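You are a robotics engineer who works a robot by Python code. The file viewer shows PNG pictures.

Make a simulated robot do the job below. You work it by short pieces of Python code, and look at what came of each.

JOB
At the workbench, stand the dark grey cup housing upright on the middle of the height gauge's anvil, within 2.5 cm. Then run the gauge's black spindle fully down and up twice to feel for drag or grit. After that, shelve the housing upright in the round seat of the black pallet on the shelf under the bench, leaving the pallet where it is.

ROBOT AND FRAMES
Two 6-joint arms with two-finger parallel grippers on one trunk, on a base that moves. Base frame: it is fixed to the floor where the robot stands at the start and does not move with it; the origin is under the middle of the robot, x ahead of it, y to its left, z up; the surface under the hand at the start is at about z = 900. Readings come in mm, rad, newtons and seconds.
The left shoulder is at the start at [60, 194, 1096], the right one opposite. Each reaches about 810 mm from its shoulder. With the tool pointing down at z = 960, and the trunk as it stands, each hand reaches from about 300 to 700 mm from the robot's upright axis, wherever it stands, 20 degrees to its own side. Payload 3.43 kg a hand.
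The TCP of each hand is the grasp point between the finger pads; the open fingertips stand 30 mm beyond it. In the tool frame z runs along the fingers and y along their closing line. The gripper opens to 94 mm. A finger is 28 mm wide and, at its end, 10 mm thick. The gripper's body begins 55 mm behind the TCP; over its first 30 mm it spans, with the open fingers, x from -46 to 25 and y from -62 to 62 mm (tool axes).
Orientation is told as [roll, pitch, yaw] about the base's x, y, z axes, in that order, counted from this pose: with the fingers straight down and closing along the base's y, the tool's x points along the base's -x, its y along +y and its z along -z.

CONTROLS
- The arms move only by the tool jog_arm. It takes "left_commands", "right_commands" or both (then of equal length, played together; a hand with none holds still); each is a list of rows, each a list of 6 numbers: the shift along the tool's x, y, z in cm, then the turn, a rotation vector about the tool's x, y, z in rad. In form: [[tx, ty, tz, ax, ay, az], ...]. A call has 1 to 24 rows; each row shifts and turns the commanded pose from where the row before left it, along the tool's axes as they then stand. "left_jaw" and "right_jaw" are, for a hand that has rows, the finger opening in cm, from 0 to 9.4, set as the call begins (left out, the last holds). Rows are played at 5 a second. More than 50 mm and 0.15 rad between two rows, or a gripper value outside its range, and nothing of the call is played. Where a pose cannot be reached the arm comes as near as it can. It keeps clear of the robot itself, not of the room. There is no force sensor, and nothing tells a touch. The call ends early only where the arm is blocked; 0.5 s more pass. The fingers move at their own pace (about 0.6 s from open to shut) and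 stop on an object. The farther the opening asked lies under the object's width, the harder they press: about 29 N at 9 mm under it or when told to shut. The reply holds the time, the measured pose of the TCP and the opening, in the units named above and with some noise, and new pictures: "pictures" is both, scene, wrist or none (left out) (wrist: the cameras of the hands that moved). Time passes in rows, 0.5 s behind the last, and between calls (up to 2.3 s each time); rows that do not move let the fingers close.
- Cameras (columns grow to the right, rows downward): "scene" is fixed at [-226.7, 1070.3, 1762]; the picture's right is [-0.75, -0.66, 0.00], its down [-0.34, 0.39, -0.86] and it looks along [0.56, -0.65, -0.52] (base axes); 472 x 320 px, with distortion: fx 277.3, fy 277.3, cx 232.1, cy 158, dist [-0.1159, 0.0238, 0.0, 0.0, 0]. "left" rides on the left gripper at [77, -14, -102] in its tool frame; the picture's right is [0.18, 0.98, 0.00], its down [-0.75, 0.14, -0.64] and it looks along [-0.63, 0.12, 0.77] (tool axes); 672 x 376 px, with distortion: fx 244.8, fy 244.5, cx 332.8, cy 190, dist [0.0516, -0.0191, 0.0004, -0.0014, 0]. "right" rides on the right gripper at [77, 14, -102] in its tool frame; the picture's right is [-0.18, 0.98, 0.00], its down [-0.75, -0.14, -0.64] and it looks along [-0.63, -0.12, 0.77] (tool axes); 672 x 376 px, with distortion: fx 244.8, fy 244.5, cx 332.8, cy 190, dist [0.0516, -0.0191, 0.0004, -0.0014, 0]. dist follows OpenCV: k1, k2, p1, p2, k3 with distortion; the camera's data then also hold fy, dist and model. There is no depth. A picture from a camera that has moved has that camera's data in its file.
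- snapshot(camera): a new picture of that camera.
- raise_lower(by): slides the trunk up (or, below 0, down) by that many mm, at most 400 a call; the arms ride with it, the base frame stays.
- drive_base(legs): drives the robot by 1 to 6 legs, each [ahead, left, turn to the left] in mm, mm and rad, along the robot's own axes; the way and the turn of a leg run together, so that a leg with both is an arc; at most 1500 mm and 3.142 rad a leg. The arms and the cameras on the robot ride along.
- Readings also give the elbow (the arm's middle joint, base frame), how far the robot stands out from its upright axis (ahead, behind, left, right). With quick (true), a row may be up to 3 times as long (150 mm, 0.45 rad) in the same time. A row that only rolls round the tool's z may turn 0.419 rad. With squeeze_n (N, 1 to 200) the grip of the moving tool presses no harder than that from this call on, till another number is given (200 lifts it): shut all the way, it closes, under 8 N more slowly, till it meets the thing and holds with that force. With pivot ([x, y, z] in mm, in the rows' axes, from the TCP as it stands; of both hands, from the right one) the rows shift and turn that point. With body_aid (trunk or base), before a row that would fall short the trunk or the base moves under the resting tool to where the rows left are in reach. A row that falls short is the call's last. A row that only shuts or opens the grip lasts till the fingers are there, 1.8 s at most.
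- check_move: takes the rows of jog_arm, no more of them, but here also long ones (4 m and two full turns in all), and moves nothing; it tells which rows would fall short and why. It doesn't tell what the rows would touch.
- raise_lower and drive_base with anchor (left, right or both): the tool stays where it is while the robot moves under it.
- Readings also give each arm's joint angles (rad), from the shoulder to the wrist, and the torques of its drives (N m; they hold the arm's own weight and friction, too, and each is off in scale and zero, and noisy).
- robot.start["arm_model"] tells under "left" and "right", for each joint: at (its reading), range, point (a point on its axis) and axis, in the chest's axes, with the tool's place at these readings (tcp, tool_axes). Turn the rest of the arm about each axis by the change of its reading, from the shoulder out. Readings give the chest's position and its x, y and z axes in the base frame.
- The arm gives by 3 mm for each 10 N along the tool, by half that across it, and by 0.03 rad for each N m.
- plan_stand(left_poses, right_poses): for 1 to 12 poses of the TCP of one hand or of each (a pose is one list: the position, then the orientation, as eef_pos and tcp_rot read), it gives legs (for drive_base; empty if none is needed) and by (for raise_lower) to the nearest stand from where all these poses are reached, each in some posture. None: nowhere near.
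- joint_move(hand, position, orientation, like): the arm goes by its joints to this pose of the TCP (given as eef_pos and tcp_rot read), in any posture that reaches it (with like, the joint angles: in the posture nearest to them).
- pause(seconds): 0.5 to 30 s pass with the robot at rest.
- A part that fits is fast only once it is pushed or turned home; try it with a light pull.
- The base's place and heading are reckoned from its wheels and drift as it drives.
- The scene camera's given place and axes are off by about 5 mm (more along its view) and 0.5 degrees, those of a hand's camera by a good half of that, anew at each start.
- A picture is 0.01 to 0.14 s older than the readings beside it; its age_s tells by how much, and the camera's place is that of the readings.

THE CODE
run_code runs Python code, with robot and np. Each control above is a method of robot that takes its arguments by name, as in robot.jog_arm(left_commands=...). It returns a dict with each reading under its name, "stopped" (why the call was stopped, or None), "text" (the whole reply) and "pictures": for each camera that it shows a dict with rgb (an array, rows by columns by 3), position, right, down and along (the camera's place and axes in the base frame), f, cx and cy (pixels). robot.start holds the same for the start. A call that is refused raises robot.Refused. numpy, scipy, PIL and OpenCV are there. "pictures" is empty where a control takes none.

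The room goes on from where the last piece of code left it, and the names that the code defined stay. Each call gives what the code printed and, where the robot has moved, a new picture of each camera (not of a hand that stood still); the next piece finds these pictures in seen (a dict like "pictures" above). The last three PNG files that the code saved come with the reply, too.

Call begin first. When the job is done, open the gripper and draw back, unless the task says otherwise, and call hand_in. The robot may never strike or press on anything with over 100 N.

Request:
begin()

```text
The code runs in /workdir/runs/start0.
clock: 0.0
left_eef_pos: [442.9, 102.8, 1001.1]
left_tcp_rot: [0.001, 0.002, 0.0]
left_gripper_width: 94.1
left_joint angles: [-0.311, 0.525, 0.0, 1.89, -0.435, 0.887, 0.616]
left_joint torques: [-3.78, -10.75, 0.01, -3.52, 0.16, 0.02, -0.1]
left_elbow: [242.2, 229.9, 1359.4]
right_eef_pos: [469.8, -322.5, 1000.1]
right_tcp_rot: [-0.001, 0.0, -0.001]
right_gripper_width: 94.0
right_joint angles: [0.199, 0.433, 0.0, 1.731, -0.426, 0.949, 0.047]
right_joint torques: [-4.22, -8.91, -0.2, -4.29, -0.04, 0.03, 0.01]
right_elbow: [222.6, -320.0, 1347.1]
trunk travel left (down, up): [-525.0, 65.0]
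robot x, y, heading: [1.1, 1.2, 0.005]
stands out: [516.0, 303.0, 355.0, 384.0]
chest position: [-0.9, -0.4, 1095.8]
chest axes: [[1.0, 0.0, 0.0004], [0.0, 1.0, 0.0], [-0.0004, 0.0, 1.0]]
at 0 s; pictures: scene, right, left
```

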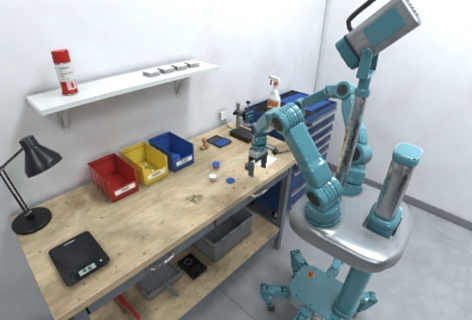

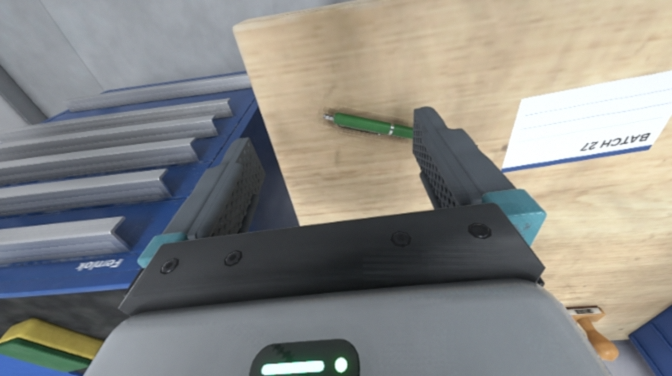

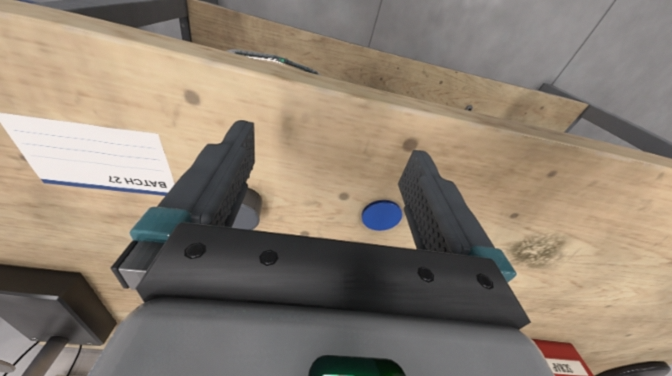

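```python
import cv2, json
from PIL import Image
print(robot.start.keys())
print(robot.start['text'])
print(robot.start['arm_model'])
for k,p in robot.start['pictures'].items():
    print(k,{kk:(vv if kk!='rgb' else vv.shape) for kk,vv in p.items()})
def save(p,name,scale=2,crop=None):
    im=p['rgb'] if isinstance(p,dict) else p
    if crop: im=im[crop[1]:crop[3],crop[0]:crop[2]]
    im=cv2.resize(im,None,fx=scale,fy=scale,interpolation=cv2.INTER_CUBIC)
    Image.fromarray(im).save(name)
save(robot.start['pictures']['scene'],'s.png',3)
save(robot.start['pictures']['scene'],'s2.png',7,(170,70,340,210))
```

```text
dict_keys(['stopped', 'text', 'clock', 'left_eef_pos', 'left_tcp_rot', 'left_gripper_width', 'left_joint angles', 'left_joint torques', 'left_elbow', 'right_eef_pos', 'right_tcp_rot', 'right_gripper_width', 'right_joint angles', 'right_joint torques', 'right_elbow', 'trunk travel left (down, up)', 'robot x, y, heading', 'stands out', 'chest position', 'chest axes', 'pictures', 'arm_model'])
clock: 0.0
left_eef_pos: [442.9, 102.8, 1001.1]
left_tcp_rot: [0.001, 0.002, 0.0]
left_gripper_width: 94.1
left_joint angles: [-0.311, 0.525, 0.0, 1.89, -0.435, 0.887, 0.616]
left_joint torques: [-3.78, -10.75, 0.01, -3.52, 0.16, 0.02, -0.1]
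left_elbow: [242.2, 229.9, 1359.4]
right_eef_pos: [469.8, -322.5, 1000.1]
right_tcp_rot: [-0.001, 0.0, -0.001]
right_gripper_width: 94.0
right_joint angles: [0.199, 0.433, 0.0, 1.731, -0.426, 0.949, 0.047]
right_joint torques: [-4.22, -8.91, -0.2, -4.29, -0.04, 0.03, 0.01]
right_elbow: [222.6, -320.0, 1347.1]
trunk travel left (down, up): [-525.0, 65.0]
robot x, y, heading: [1.1, 1.2, 0.005]
stands out: [516.0, 303.0, 355.0, 384.0]
chest position: [-0.9, -0.4, 1095.8]
chest axes: [[1.0, 0.0, 0.0004], [0.0, 1.0, 0.0], [-0.0004, 0.0, 1.0]]
{'left': {'at': [-0.31119, 0.52482, 0.0, 1.89037, -0.43494, 0.88575, 0.61558], 'range': [[-2.25147, 2.25147], [-1.46608, 2.05949], [0.0, 0.0], [0.03491, 2.56563], [-2.86234, 2.86234], [-2.00713, 2.00713], [-3.00197, 3.00197]], 'point': [[60.3, 140.8, -146.8], [60.4, 194.4, 0.0], [106.0, 208.9, 82.7], [241.3, 228.3, 262.4], [323.1, 188.4, 230.0], [444.0, 102.8, 108.9], [444.0, 102.8, 38.9]], 'axis': [[0.0003, 0.3429, 0.9394], [0.306, 0.8943, -0.3265], [0.0, 0.0, 0.0], [0.306, 0.8943, -0.3265], [-0.6321, 0.4473, 0.6328], [0.5775, 0.8164, -0.0003], [0.0002, 0.0002, 1.0]], 'slides': [False, False, False, False, False, False, False], 'tcp': [444.0, 102.8, -96.1], 'tool_axes': [[-1.0, 0.0001, 0.0002], [0.0001, 1.0, -0.0002], [-0.0002, -0.0002, -1.0]]}, 'right': {'at': [0.19827, 0.43284, 0.0, 1.73172, -0.42569, 0.95033, 0.04695], 'range': [[-2.25147, 2.25147], [-1.46608, 2.05949], [0.0, 0.0], [0.03491, 2.56563], [-2.86234, 2.86234], [-2.00713, 2.00713], [-3.00197, 3.00197]], 'point': [[60.3, -140.8, -146.8], [60.4, -194.4, 0.0], [99.7, -231.6, 78.8], [222.6, -319.2, 246.6], [315.0, -329.3, 220.2], [470.4, -321.9, 108.9], [470.4, -321.9, 38.9]], 'axis': [[-0.0003, 0.3429, -0.9394], [0.1971, 0.921, 0.3361], [0.0, 0.0, 0.0], [0.1971, 0.921, 0.3361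], [0.8125, 0.0385, -0.5817], [-0.0471, 0.9989, 0.0003], [-0.0003, 0.0003, -1.0]], 'slides': [False, False, False, False, False, False, False], 'tcp': [470.4, -321.8, -96.1], 'tool_axes': [[-1.0, -0.0001, 0.0003], [-0.0001, 1.0, 0.0003], [-0.0003, 0.0003, -1.0]]}}
scene {'position': array([-226.7, 1070.3, 1762. ]), 'right': array([-0.7537, -0.6572,  0.    ]), 'down': array([-0.3398,  0.3897, -0.856 ]), 'along': array([ 0.5626, -0.6451, -0.517 ]), 'f': 277.3, 'cx': 232.1, 'cy': 158.0, 'fy': 277.3, 'dist': array([-0.1159,  0.0238,  0.    ,  0.    ,  0.    ]), 'model': 'radial', 'age_s': 0.049, 'rgb': (320, 472, 3)}
right {'position': array([ 392.4, -306.7, 1102.4]), 'right': array([1.841e-01, 9.829e-01, 1.000e-04]), 'down': array([ 0.7536, -0.1411,  0.6421]), 'along': array([ 0.631 , -0.1182, -0.7667]), 'f': 244.8, 'cx': 332.8, 'cy': 190.0, 'fy': 244.5, 'dist': array([ 0.0516, -0.0191,  0.0004, -0.0014,  0.    ]), 'model': 'radial', 'age_s': 0.016, 'rgb': (376, 672, 3)}
left {'position': array([ 367.4,   89.8, 1099.6]), 'right': array([-1.846e-01,  9.828e-01, -4.000e-04]), 'down': array([0.7533, 0.1418, 0.6423]), 'along': array([ 0.6312,  0.1183, -0.7665]), 'f': 244.8, 'cx': 332.8, 'cy': 190.0, 'fy': 244.5, 'dist': array([ 0.0516, -0.0191,  0.0004, -0.0014,  0.    ]), 'model': 'radial', 'age_s': 0.019, 'rgb': (376, 672, 3)}
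at 0 s; pictures: s.png, s2.png
```

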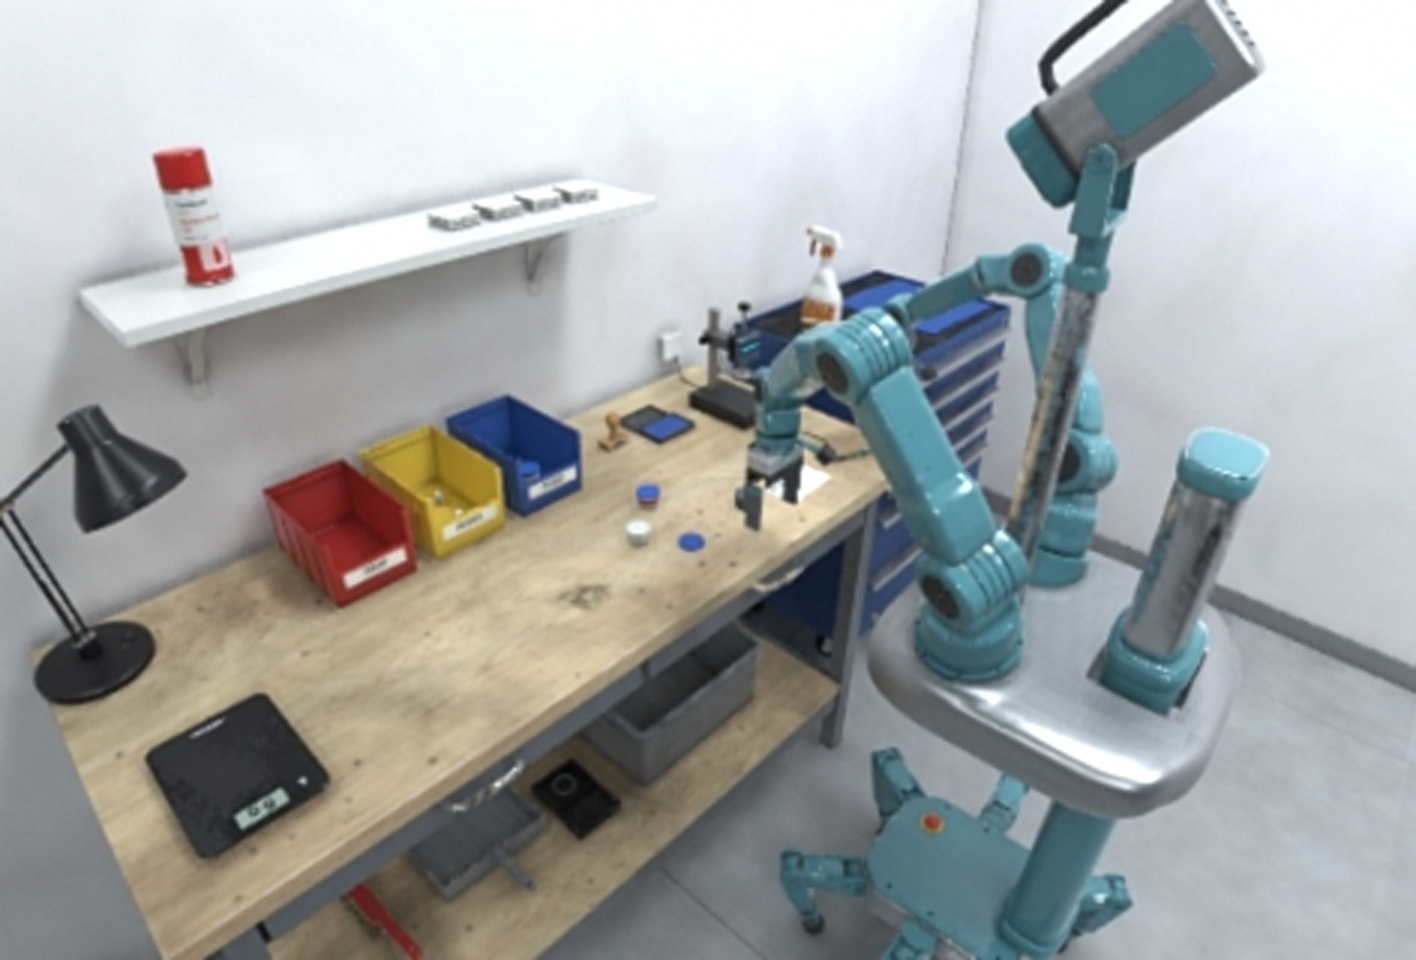

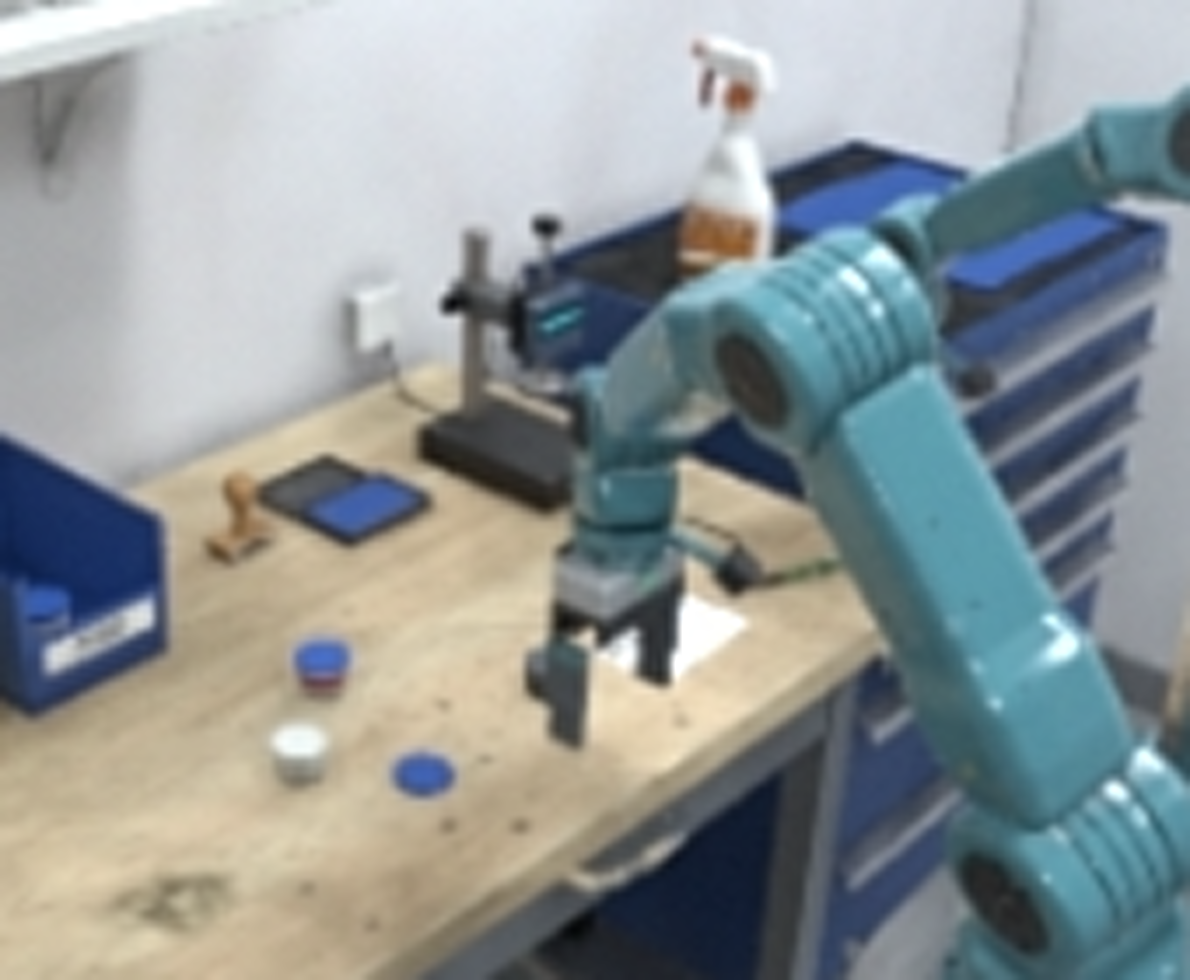

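```python
from scipy.spatial.transform import Rotation as Rot
R0=np.array([[-1,0,0],[0,1,0],[0,0,-1.]])
def rpy2R(r): return Rot.from_euler('xyz',r).as_matrix()@R0
def R2rpy(R): return Rot.from_matrix(R@R0.T).as_euler('xyz')
def Kof(p): return np.array([[p['f'],0,p['cx']],[0,p.get('fy',p['f']),p['cy']],[0,0,1]])
def ray(p,u,v):
    xy=cv2.undistortPointsIter(np.array([[[u,v]]],float),Kof(p),np.array(p['dist'],float),None,None,(cv2.TERM_CRITERIA_COUNT|cv2.TERM_CRITERIA_EPS,100,1e-9))[0,0]
    d=xy[0]*np.array(p['right'])+xy[1]*np.array(p['down'])+np.array(p['along'])
    return np.array(p['position'],float),d/np.linalg.norm(d)
def onz(p,u,v,z):
    o,d=ray(p,u,v); return o+d*(z-o[2])/d[2]
def onplane(p,u,v,p0,n):
    o,d=ray(p,u,v); n=np.array(n,float); return o+d*((np.array(p0)-o)@n)/(d@n)
def proj(p,P):
    P=np.atleast_2d(np.array(P,float))-np.array(p['position'])
    C=np.stack([P@np.array(p['right']),P@np.array(p['down']),P@np.array(p['along'])],1)
    uv,_=cv2.projectPoints(C,np.zeros(3),np.zeros(3),Kof(p),np.array(p['dist'],float))
    return uv[:,0,:]
def tri(obs):
    A=np.zeros((3,3));b=np.zeros(3);rs=[]
    for p,u,v in obs:
        o,d=ray(p,u,v);M=np.eye(3)-np.outer(d,d);A+=M;b+=M@o;rs.append((o,M))
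    X=np.linalg.solve(A,b)
    return X,[round(float(np.linalg.norm(M@(X-o))),1) for o,M in rs]
np.set_printoptions(precision=3,suppress=True,linewidth=150)
S=robot.start['pictures']['scene'];L0=robot.start['pictures']['left'];Rr0=robot.start['pictures']['right']
for n,(u,v) in dict(lid=(230.5,180.5),white=(212.5,178),bluecup=(216,167),housing=(247,168),gaugeL=(230,135),gaugeF=(249,143),benchcorner=(235,122),benchFL=(55,320),benchBL=(11,218),edge1=(200,228),edge2=(294,165)).items():
    print(n,onz(S,u,v,900))
print('lid L',onz(L0,382,215,900), tri([(S,230.5,180.5),(L0,382,215)]))
print('hous',onz(L0,245,210,900),onz(L0,245,210,930))
print('edge',onz(L0,100,28,900),onz(L0,600,140,900),onz(Rr0,234,27,900),onz(Rr0,300,222,900))
for z in (200,250,300,350): print(z,onz(S,188,261,z),onz(S,280,228,z),onz(S,278,248,0))
```

```text
lid [566.004 174.273 900.   ]
white [654.046 220.748 900.   ]
bluecup [715.285 130.022 900.   ]
housing [575.417  21.883 900.   ]
gaugeL [ 926.358 -229.566  900.   ]
gaugeF [ 753.182 -223.229  900.   ]
benchcorner [1045.953 -422.872  900.   ]
benchFL [ 479.882 1120.659  900.   ]
benchBL [1135.618 1087.658  900.   ]
edge1 [434.819 520.203 900.   ]
edge2 [ 388.895 -182.168  900.   ]
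lid L [558.446 183.741 900.   ] (array([557.13 , 182.031, 905.469]), [2.8, 2.8])
hous [579.224  28.362 900.   ] [547.387  37.596 930.   ]
edge [421.4  -58.13 900.  ] [431.152 342.385 900.   ] [ 403.984 -377.232  900.   ] [ 601.297 -386.126  900.   ]
200 [806.075 344.157 200.   ] [ 504.453 -332.323  200.   ] [ 487.377 -312.371    0.   ]
250 [773.015 367.401 250.   ] [ 481.048 -287.424  250.   ] [ 487.377 -312.371    0.   ]
300 [739.956 390.645 300.   ] [ 457.644 -242.526  300.   ] [ 487.377 -312.371    0.   ]
350 [706.896 413.889 350.   ] [ 434.24  -197.628  350.   ] [ 487.377 -312.371    0.   ]
at 0 s; pictures: none, as the robot has not moved
```

```python
last=dict(robot.start)
def upd(r):
    global last
    last={**last,**r}
    if r.get('stopped'): print('STOPPED',r['stopped'])
    return r
def pose(h): return np.array(last[h+'_eef_pos'],float),rpy2R(last[h+'_tcp_rot'])
cmd={h:pose(h) for h in('left','right')}
def rows_between(p0,Ra,p1,Rb,step=35,astep=0.12,n=None):
    rv=Rot.from_matrix(Ra.T@Rb).as_rotvec()
    if n is None: n=max(1,int(np.ceil(max(np.linalg.norm(p1-p0)/step,np.linalg.norm(rv)/astep))))
    rows=[];R=Ra.copy()
    for i in range(n):
        t=R.T@((p1-p0)/n)/10
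        rows.append([*map(float,t),*map(float,rv/n)]);R=R@Rot.from_rotvec(rv/n).as_matrix()
    return rows
def asR(o,h):
    if o is None: return cmd[h][1]
    o=np.array(o,float)
    return o if o.shape==(3,3) else rpy2R(o)
def show(h):
    print(h,'pos',last[h+'_eef_pos'],'rot',last[h+'_tcp_rot'],'w',last[h+'_gripper_width'],'| cmd',cmd[h][0],'t',last['clock'])
def plan(h,wps,step=35,astep=0.12):
    p,R=cmd[h];rows=[]
    for w in wps:
        p1=np.array(w[0],float);R1=R if w[1] is None else asR(w[1],h)
        rows+=rows_between(p,R,p1,R1,step,astep);p,R=p1,R1
    return rows,p,R
def path(h,wps,step=35,astep=0.12,jaw=None,pictures=None,verbose=True,**kw):
    rows,p,R=plan(h,wps,step,astep)
    r=None
    for i in range(0,len(rows),24):
        a={h+'_commands':rows[i:i+24]}
        if jaw is not None: a[h+'_jaw']=jaw
        if pictures and i+24>=len(rows): a['pictures']=pictures
        r=upd(robot.jog_arm(**a,**kw))
        if r.get('stopped'):
            print(r['text']);cmd[h]=pose(h);return r
    cmd[h]=(p,R)
    if verbose: show(h)
    return r
def go(h,p,o=None,**kw): return path(h,[(p,o)],**kw)
def chk(h,wps):
    rows,p,R=plan(h,wps,step=100,astep=0.3)
    r=robot.check_move(**{h+'_commands':rows});print(r['text']);return r
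def snap(c):
    r=robot.snapshot(camera=c);return r['pictures'][c]
def saverot(p,name,scale=2,crop=None):
    im=p['rgb']
    if crop: im=im[crop[1]:crop[3],crop[0]:crop[2]]
    save(im[::-1,::-1].copy(),name,scale)
chk('right',[((520,-250,1150),(0,-0.75,0))])
chk('left',[((470,40,1100),(0,-0.15,0))])
```

```text
every row is in reach
every row is in reach
at 0 s; pictures: scene
```

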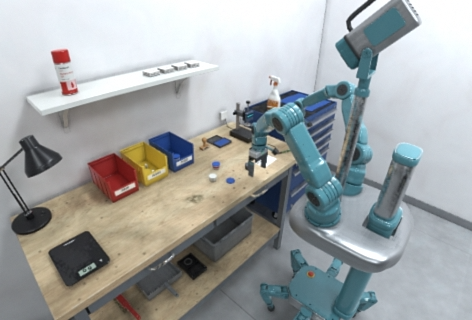

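```python
go('right',(520,-250,1150),(0,-0.75,0))
go('left',(500,40,1080),(0,-0.15,0))
R1=snap('right');L1=snap('left');S1=snap('scene')
saverot(R1,'r.png');saverot(L1,'l.png');save(S1,'s.png',7,(170,70,340,210))
```

```text
right pos [520.3, -248.9, 1149.6] rot [0.002, -0.748, -0.003] w 94.0 | cmd [ 520. -250. 1150.] t 1.9
left pos [499.3, 42.0, 1078.2] rot [-0.004, -0.151, 0.003] w 94.1 | cmd [ 500.   40. 1080.] t 3.3
at 3 s; pictures: scene, right, left, r.png, l.png, s.png
```

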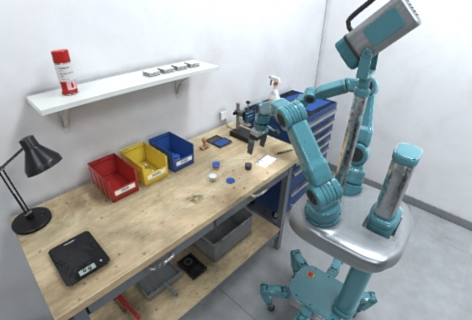

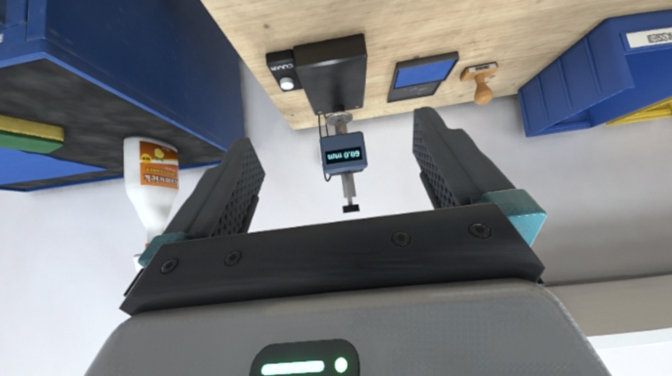

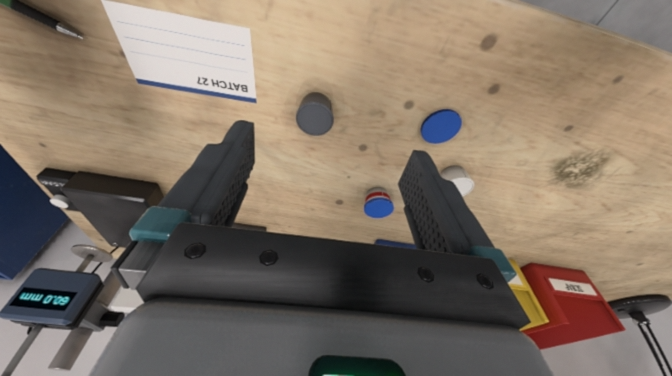

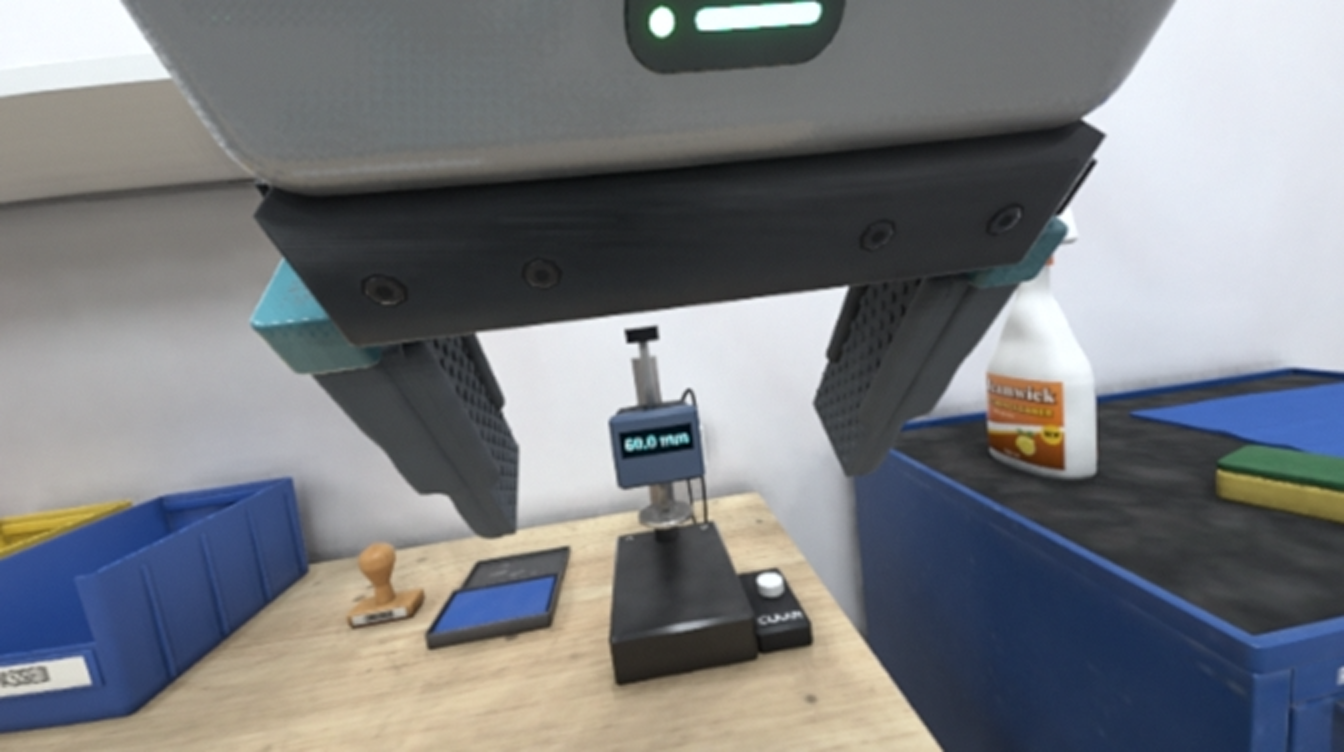

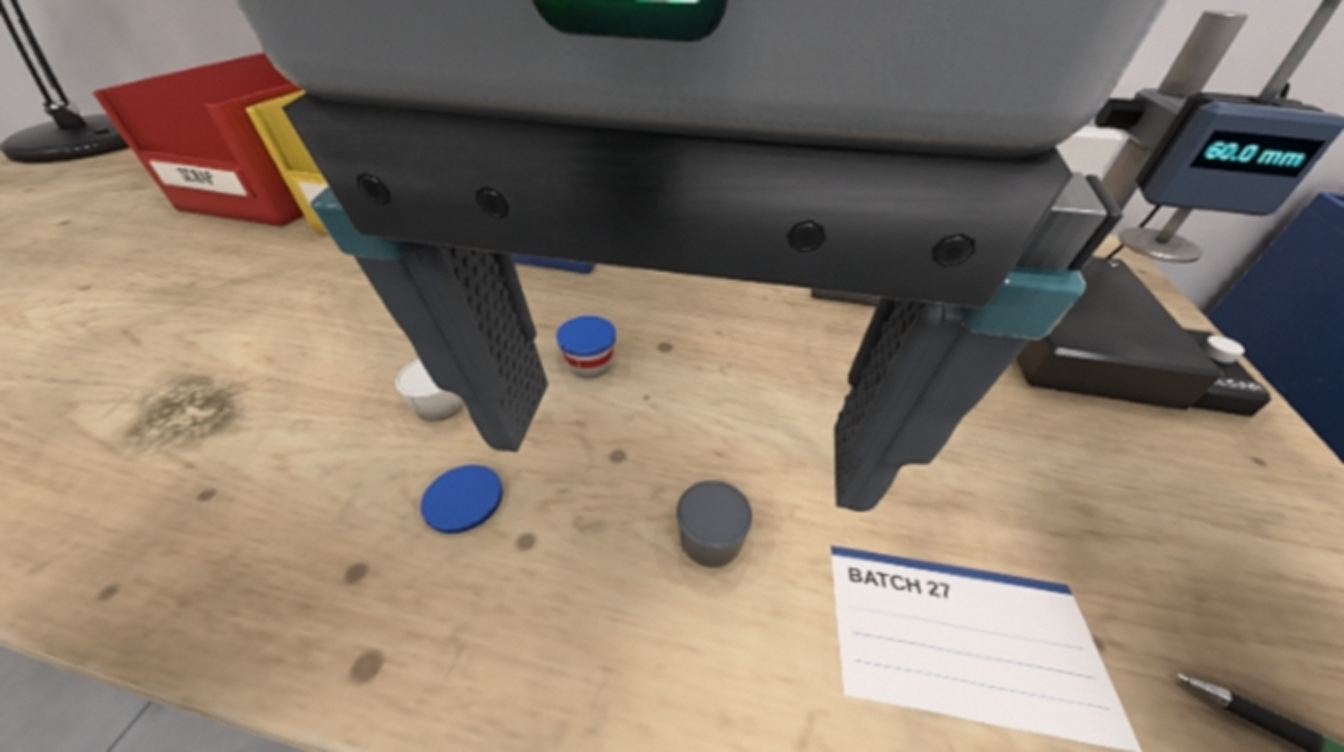

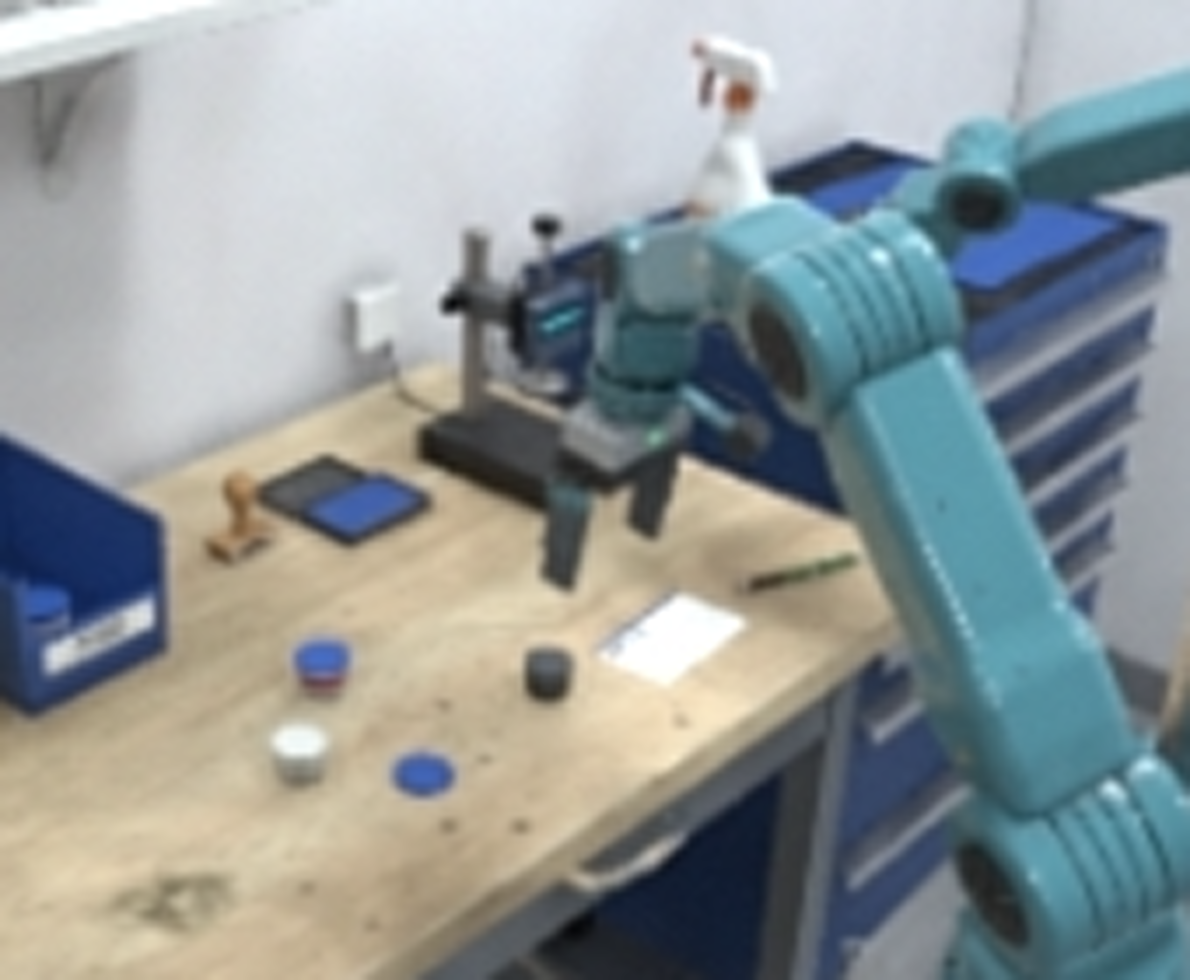

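```python
save(L1,'a.png',10,(280,80,350,150))
save(R1,'b.png',5,(250,20,400,230))
save(L1,'c.png',5,(0,150,180,376))
```

```text
at 3 s; pictures: a.png, b.png, c.png
```

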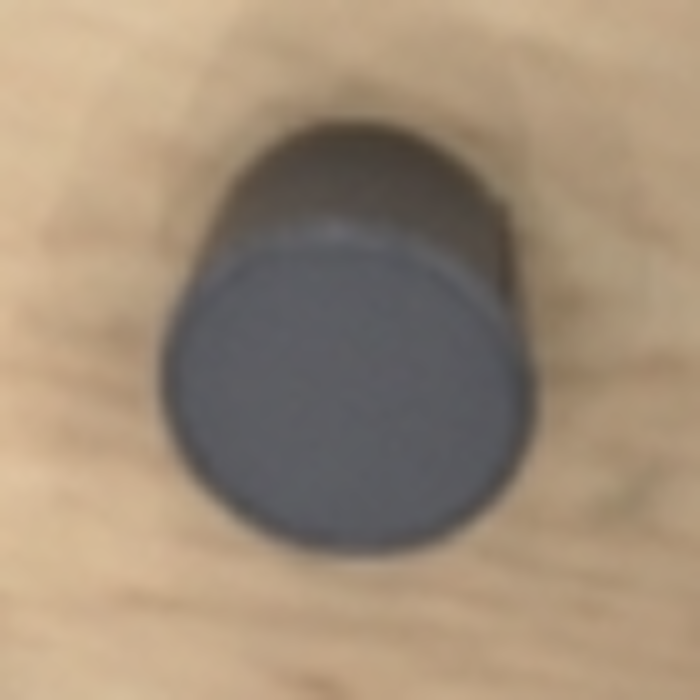

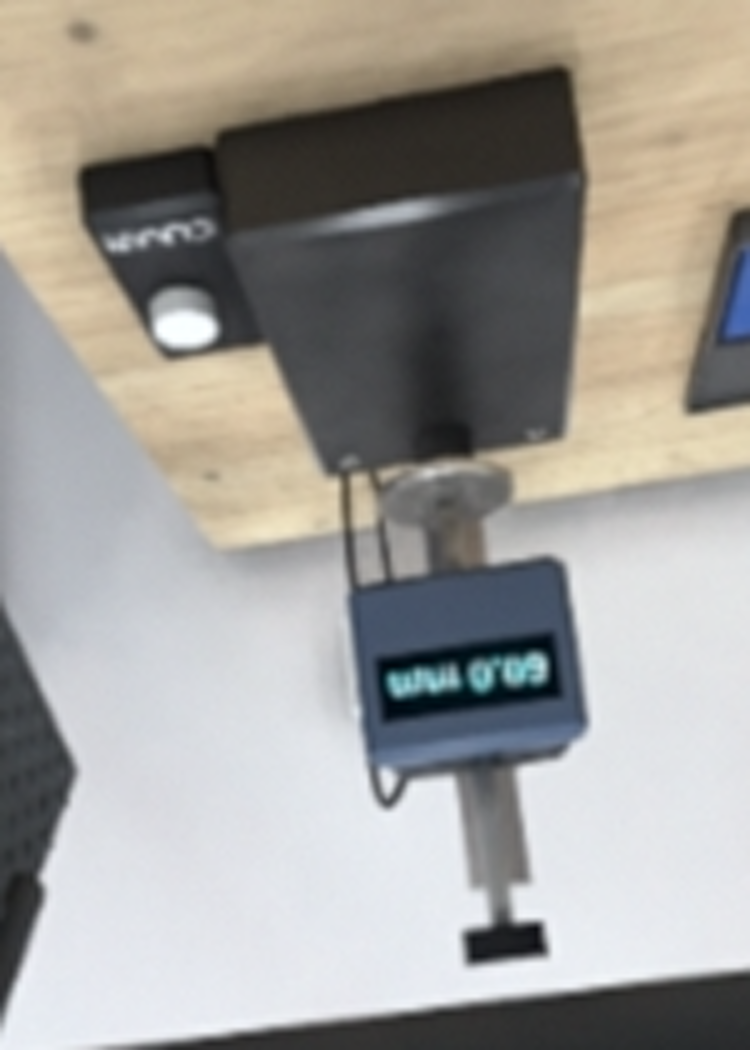

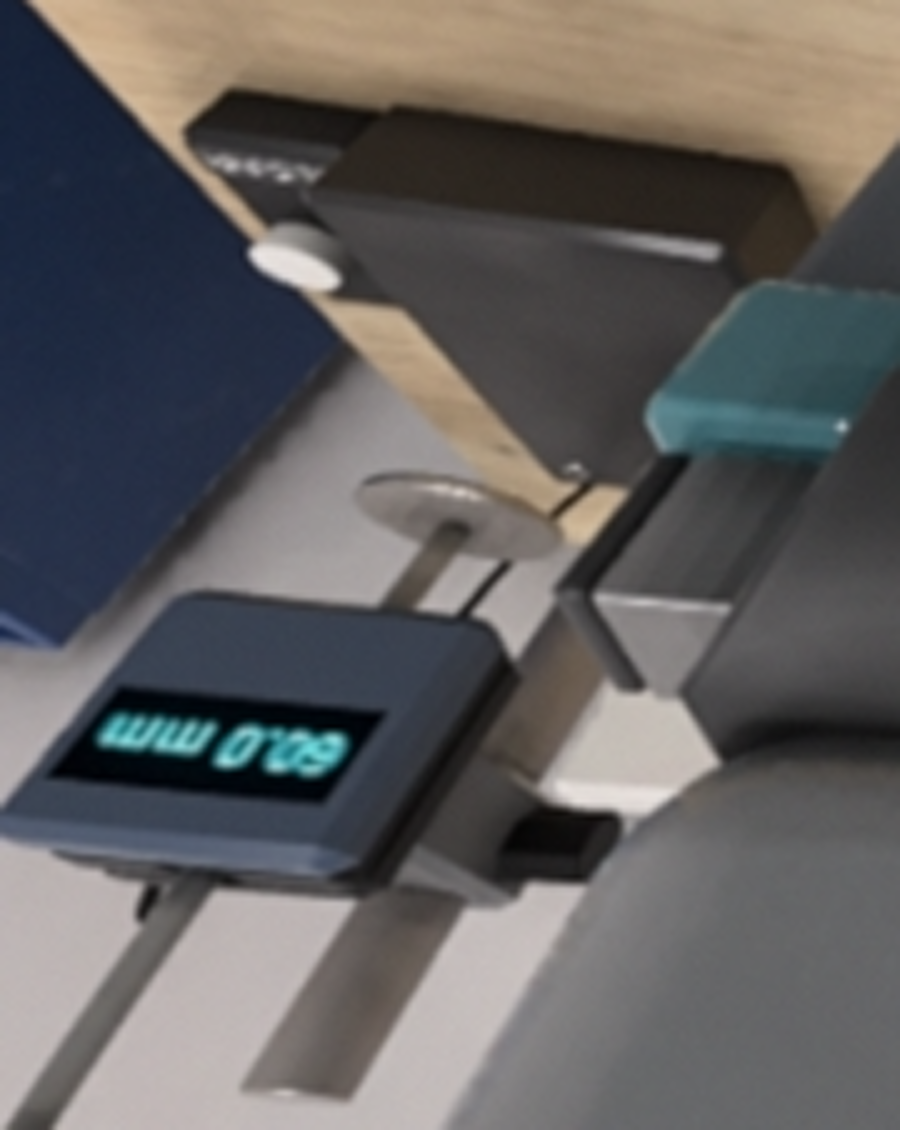

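```python
def c(x,y,ox,oy,s): return (ox+(x+.5)/s-.5, oy+(y+.5)/s-.5)
b=lambda x,y:(R1,*c(x,y,250,20,5))
cc=lambda x,y:(L1,*c(x,y,0,150,5))
s=lambda x,y:(S1,*c(x,y,170,70,7))
print('foot',tri([b(448,497),cc(457,522)]))
print('knob',tri([b(505,942),s(546,226)]))
print('coltop',tri([b(500,884),cc(298,1092),s(474,232)]))
print('anvil FR top',tri([b(228,237),cc(312,193)]))
print('anvil FL top',tri([b(582,175),cc(725,250)]))
print('anvil FL bot',tri([b(567,68),cc(785,165)]))
print('anvil FR bot',tri([b(218,133),cc(392,105)]))
print('screw BR',tri([b(348,461),cc(574,470)]))
print('button',tri([b(185,325),cc(295,265)]))
print('disp',tri([b(378,660),cc(118,688)]),tri([b(557,633),cc(388,712)]))
for z in (930,935):
  print([onz(*b(x,y),z) for x,y in ((228,237),(582,175),(565,440),(325,475))])
a=lambda x,y:(L1,*c(x,y,280,80,10))
print('housing top',tri([a(348,390),s(548,660)]))
for z in (930,935,940):
  print([onz(*a(x,y),z) for x,y in ((160,375),(538,405),(345,225),(355,557))])
print(onz(*a(355,120),900))
```

```text
foot (array([ 796.369, -256.019, 1000.363]), [3.6, 3.6])
knob (array([ 805.645, -260.588, 1155.788]), [6.3, 6.3])
coltop (array([ 893.498, -264.704, 1127.666]), [6.6, 0.5, 6.5])
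anvil FR top (array([ 740.812, -308.911,  931.339]), [4.6, 4.6])
anvil FL top (array([ 740.659, -200.779,  934.452]), [3.7, 3.7])
anvil FL bot (array([ 740.04 , -200.511,  900.42 ]), [3.5, 3.5])
anvil FR bot (array([ 737.006, -307.326,  899.457]), [4.0, 4.0])
screw BR (array([ 891.16 , -301.538,  936.23 ]), [4.4, 4.4])
button (array([ 782.216, -336.615,  930.183]), [4.4, 4.4])
disp (array([ 775.849, -284.516, 1058.548]), [2.9, 2.9]) (array([ 777.186, -226.523, 1058.641]), [2.6, 2.6])
[array([ 734.784, -308.255,  930.   ]), array([ 740.53 , -200.629,  930.   ]), array([ 912.377, -208.439,  930.   ]), array([ 903.268, -314.516,  930.   ])]
[array([ 727.72 , -306.716,  935.   ]), array([ 733.347, -201.321,  935.   ]), array([ 901.633, -208.969,  935.   ]), array([ 892.713, -312.848,  935.   ])]
housing top (array([561.333,  28.674, 933.924]), [3.9, 3.9])
[array([561.672,   7.564, 930.   ]), array([556.897,  48.521, 930.   ]), array([540.315,  25.151, 930.   ]), array([580.825,  31.402, 930.   ])]
[array([558.438,   7.981, 935.   ]), array([553.764,  48.072, 935.   ]), array([537.533,  25.197, 935.   ]), array([577.186,  31.315, 935.   ])]
[array([555.204,   8.399, 940.   ]), array([550.63 ,  47.624, 940.   ]), array([534.75 ,  25.242, 940.   ]), array([573.547,  31.229, 940.   ])]
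[544.336  24.428 900.   ]
at 3 s; pictures: none, as the robot has not moved
```

```python
views={'left':[],'right':[]}
def look(h):
    r=upd(robot.snapshot(camera=h)); p=r['pictures'][h]
    p=dict(p); p['tcp']=pose(h); p['cmd']=cmd[h]; views[h].append(p); return p
r=robot.snapshot(camera='left'); print(r.keys()); print(r['text'])
look('left')
for P,o in [((540,60,1020),(0,0,0)),((520,90,1030),(0,-0.1,-0.7)),((520,0,1040),(0,-0.1,0.6)),((520,40,990),(0,-0.85,0))]:
    go('left',P,o); robot.pause(seconds=0.5); look('left')
saverot(views['left'][1],'a.png');saverot(views['left'][2],'b.png');saverot(views['left'][4],'c.png')
```

```text
dict_keys(['stopped', 'text', 'taken', 'pictures'])
taken
left pos [539.9, 60.6, 1018.3] rot [-0.003, -0.001, 0.002] w 94.1 | cmd [ 540.   60. 1020.] t 4.5
left pos [519.6, 90.9, 1030.5] rot [0.003, -0.104, -0.701] w 94.1 | cmd [ 520.   90. 1030.] t 6.6
left pos [520.4, -0.5, 1038.8] rot [0.002, -0.101, 0.599] w 94.1 | cmd [ 520.    0. 1040.] t 9.7
left pos [520.9, 40.9, 989.3] rot [0.002, -0.853, 0.002] w 94.1 | cmd [520.  40. 990.] t 12.2
at 13 s; pictures: scene, left, a.png, b.png, c.png
```

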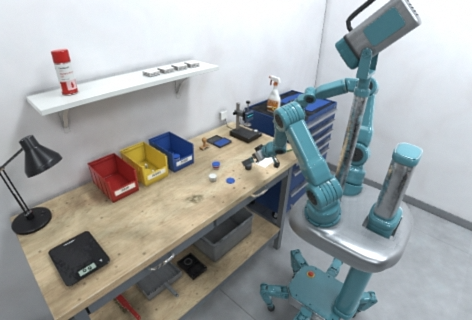

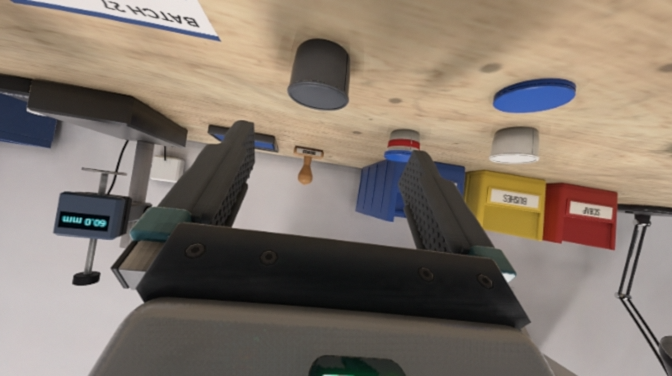

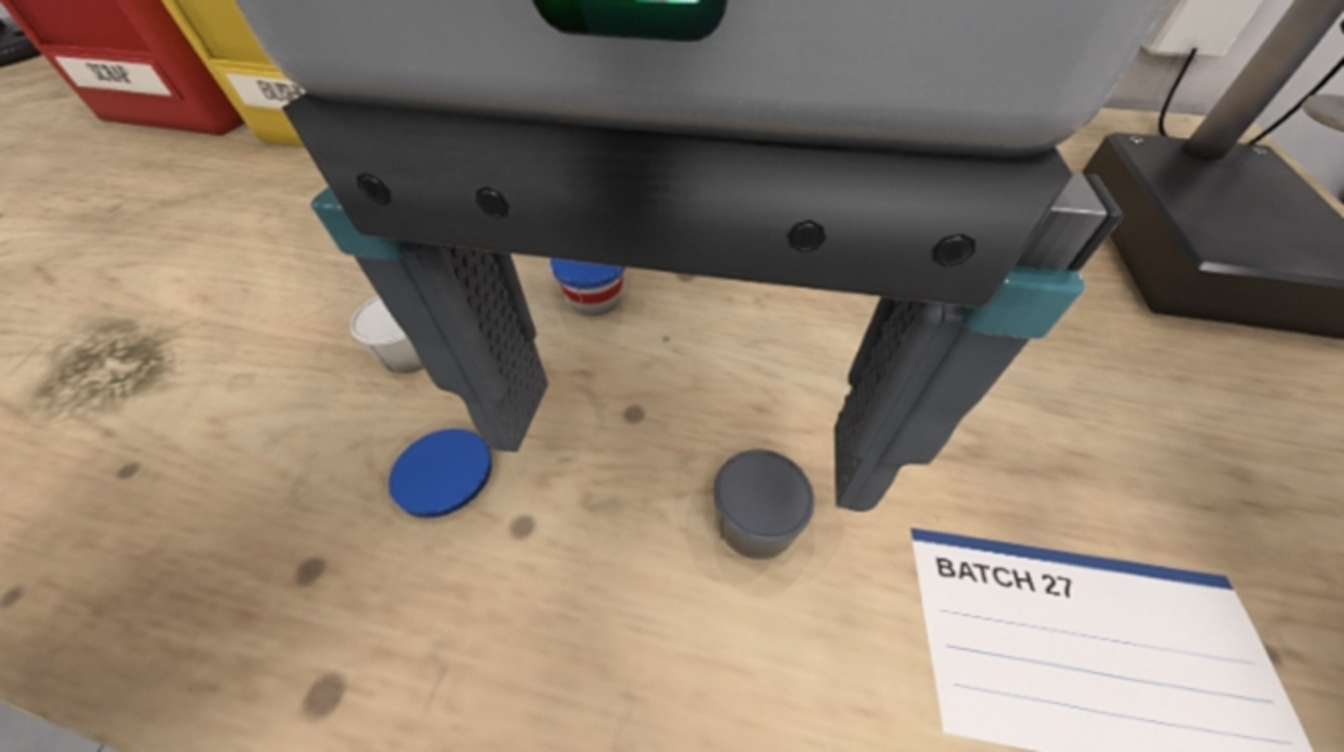

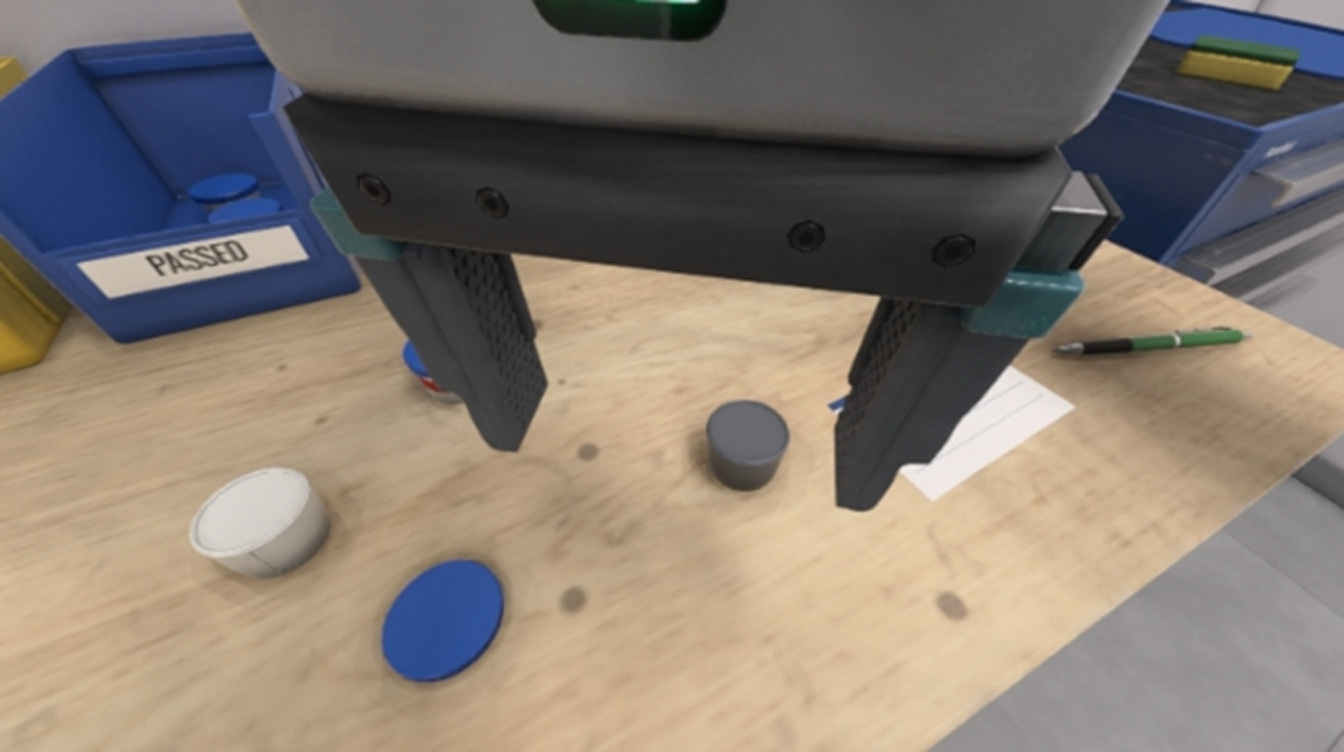

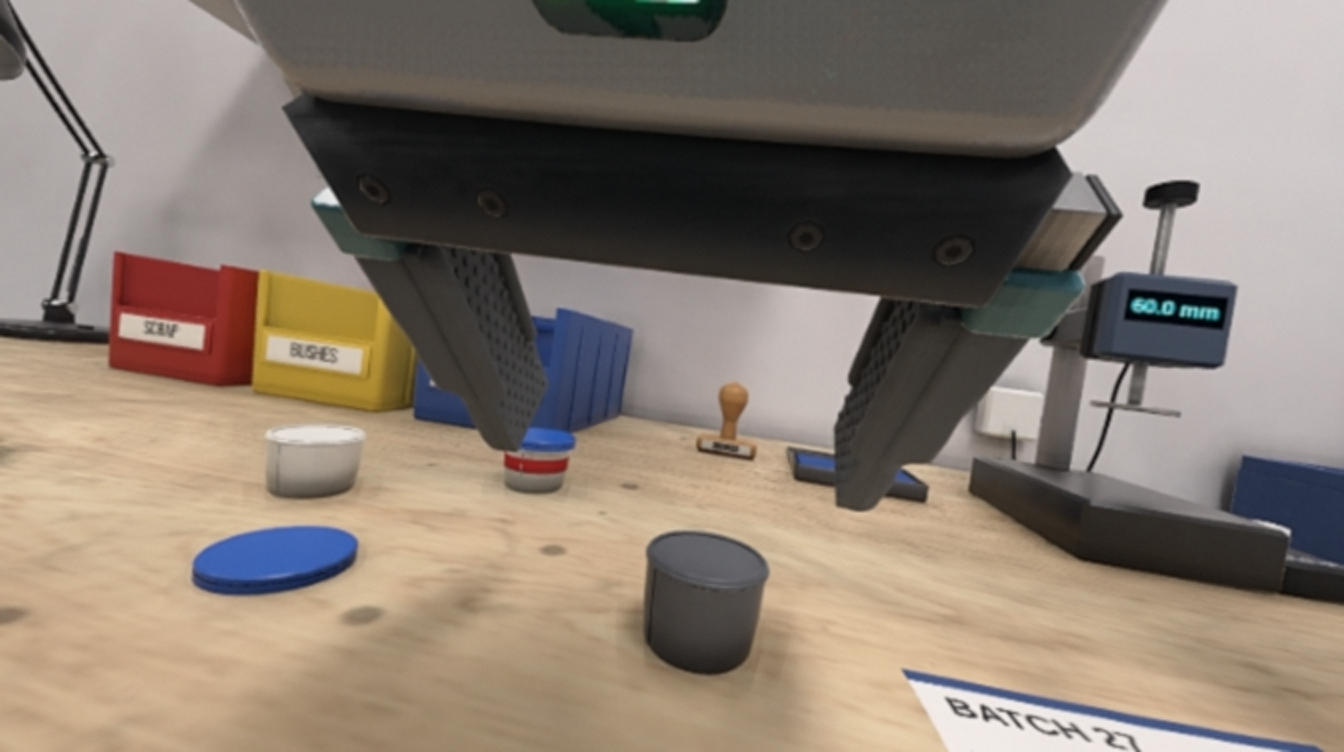

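```python
from scipy.optimize import least_squares
AM=robot.start['arm_model']
def chest(): return np.array(last['chest position'],float),np.array(last['chest axes'],float).T
def fk(h,q,ch=None,pts=False):
    m=AM[h];T=np.eye(3);t=np.zeros(3);P=[]
    for i in range(7):
        a=np.array(m['axis'][i]);p=np.array(m['point'][i])
        P.append(T@p+t)
        if np.linalg.norm(a)<.5: continue
        Ri=Rot.from_rotvec(a/np.linalg.norm(a)*(q[i]-m['at'][i])).as_matrix()
        t=T@(p-Ri@p)+t;T=T@Ri
    c0,Rc=ch if ch is not None else chest()
    pos=c0+Rc@(T@np.array(m['tcp'])+t);R=Rc@T@np.array(m['tool_axes']).T
    if pts: return pos,R,[c0+Rc@x for x in P]
    return pos,R
idx=[0,1,3,4,5,6]
def ik(h,p,R,q0,ch=None):
    rg=np.array(AM[h]['range'])[idx]
    def f(x):
        q=np.zeros(7);q[idx]=x;pp,RR=fk(h,q,ch)
        return np.r_[pp-p,200*Rot.from_matrix(RR.T@R).as_rotvec()]
    x0=np.clip(np.array(q0)[idx],rg[:,0]+1e-3,rg[:,1]-1e-3)
    s=least_squares(f,x0,bounds=(rg[:,0],rg[:,1]),max_nfev=60)
    q=np.zeros(7);q[idx]=s.x;return q,np.linalg.norm(s.fun)
def ikall(h,p,R,ch=None,n=14):
    rg=np.array(AM[h]['range']);rs=np.random.RandomState(0);out=[]
    for i in range(n):
        q0=rs.uniform(rg[:,0],rg[:,1]);q0[:4]=[rs.uniform(-.8,.8),rs.uniform(0,1.2),0,rs.uniform(.8,2)]
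        q,e=ik(h,np.array(p,float),R,q0,ch)
        if e<1 and not any(np.abs(q-o).max()<.05 for o in out): out.append(q)
    return out
for h in('left','right'): print(fk(h,last[h+'_joint angles'])[0],last[h+'_eef_pos'])
def Rside(th,yaw=0,top=True):
    # fingers th below the horizontal, heading yaw; camera on top or beneath
    R=rpy2R((0,-(np.pi/2-th),yaw))
    return R@Rot.from_rotvec([0,0,np.pi]).as_matrix() if top else R
for h in ('right','left'):
 for nm,p,yaws in (('pick',(545,28,928),(0,.4,.7,-.4)),('anvil',(787,-257,962),(0,.3,-.3))):
  for yaw in yaws:
    print(h,nm,yaw,[np.round(q,2).tolist() for q in ikall(h,p,Rside(np.radians(30),yaw))])
```

```text
[520.879  41.533 987.603] [520.9, 40.9, 989.3]
[ 520.619 -248.772 1148.047] [520.1, -249.7, 1149.4]
right pick 0 [[-0.54, 1.01, 0.0, 2.0, -2.35, 0.99, -0.5], [-0.54, 1.01, 0.0, 2.0, 0.79, -0.99, 2.64]]
right pick 0.4 [[-0.36, 0.93, 0.0, 2.1, 0.2, -0.83, 2.71]]
right pick 0.7 [[-0.22, 0.89, 0.0, 2.06, 2.81, 0.67, -0.28], [-0.22, 0.89, 0.0, 2.06, -0.33, -0.67, 2.87]]
right pick -0.4 [[-0.66, 1.13, 0.0, 1.76, -1.83, 1.13, -0.61], [-0.66, 1.13, 0.0, 1.76, 1.32, -1.13, 2.53]]
right anvil 0 [[0.13, 1.09, 0.0, 1.05, -2.51, 0.1, -1.0], [0.13, 1.09, 0.0, 1.05, 0.63, -0.1, 2.14]]
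right anvil 0.3 [[0.21, 1.13, 0.0, 0.91, 1.03, 0.28, 1.56], [0.21, 1.13, 0.0, 0.91, -2.11, -0.28, -1.58]]
right anvil -0.3 [[0.04, 1.14, 0.0, 1.02, -1.94, 0.42, -1.36], [0.04, 1.14, 0.0, 1.02, 1.2, -0.42, 1.78]]
left pick 0 [[-0.41, 0.94, 0.0, 2.12, -2.5, 1.01, -0.46], [-0.41, 0.94, 0.0, 2.12, 0.64, -1.01, 2.69]]
left pick 0.4 [[-0.56, 1.05, 0.0, 1.91, -1.97, 1.13, -0.52], [-0.56, 1.05, 0.0, 1.91, 1.18, -1.13, 2.62]]
left pick 0.7 [[-0.61, 1.14, 0.0, 1.68, -1.63, 1.26, -0.61], [-0.61, 1.14, 0.0, 1.68, 1.51, -1.26, 2.54]]
left pick -0.4 [[-0.22, 0.86, 0.0, 2.18, 0.04, -0.84, 2.74]]
left anvil 0 []
left anvil 0.3 []
left anvil -0.3 []
at 13 s; pictures: none, as the robot has not moved
```

```python
for P,o in [((520,60,1090),(0,0,0)),((500,160,1060),(0.3,0.1,-0.3)),((480,280,1080),(0,-0.1,-0.5))]:
    go('left',P,o); robot.pause(seconds=0.5); look('left')
look('right')
for P,o in [((560,-160,1090),(0,-0.2,0)),((540,-100,1030),(0,0,0.7)),((560,-20,1020),(0,0,0)),((560,20,1060),(0,0.15,-0.6)),((540,-60,1040),(0,-0.2,1.3)),((560,-120,1100),(0,-0.4,0.3))]:
    go('right',P,o); robot.pause(seconds=0.5); look('right')
```

```text
left pos [520.1, 60.4, 1089.9] rot [0.001, 0.0, 0.002] w 94.1 | cmd [ 520.   60. 1090.] t 14.8
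left pos [501.4, 160.3, 1058.5] rot [0.299, 0.096, -0.304] w 94.1 | cmd [ 500.  160. 1060.] t 16.6
left pos [479.5, 278.8, 1078.9] rot [0.005, -0.104, -0.496] w 94.1 | cmd [ 480.  280. 1080.] t 18.6
right pos [559.3, -158.5, 1090.0] rot [0.005, -0.199, 0.0] w 94.0 | cmd [ 560. -160. 1090.] t 20.5
right pos [540.8, -98.1, 1030.6] rot [0.002, -0.001, 0.704] w 94.0 | cmd [ 540. -100. 1030.] t 22.8
right pos [560.7, -19.5, 1018.7] rot [-0.001, 0.002, -0.003] w 94.0 | cmd [ 560.  -20. 1020.] t 25.1
right pos [559.9, 20.9, 1060.5] rot [0.003, 0.154, -0.6] w 94.0 | cmd [ 560.   20. 1060.] t 27.1
right pos [540.1, -58.0, 1041.4] rot [-0.001, -0.2, 1.308] w 94.0 | cmd [ 540.  -60. 1040.] t 31.4
right pos [559.0, -118.1, 1100.1] rot [-0.001, -0.4, 0.3] w 94.0 | cmd [ 560. -120. 1100.] t 34.1
at 35 s; pictures: scene, right, left
```

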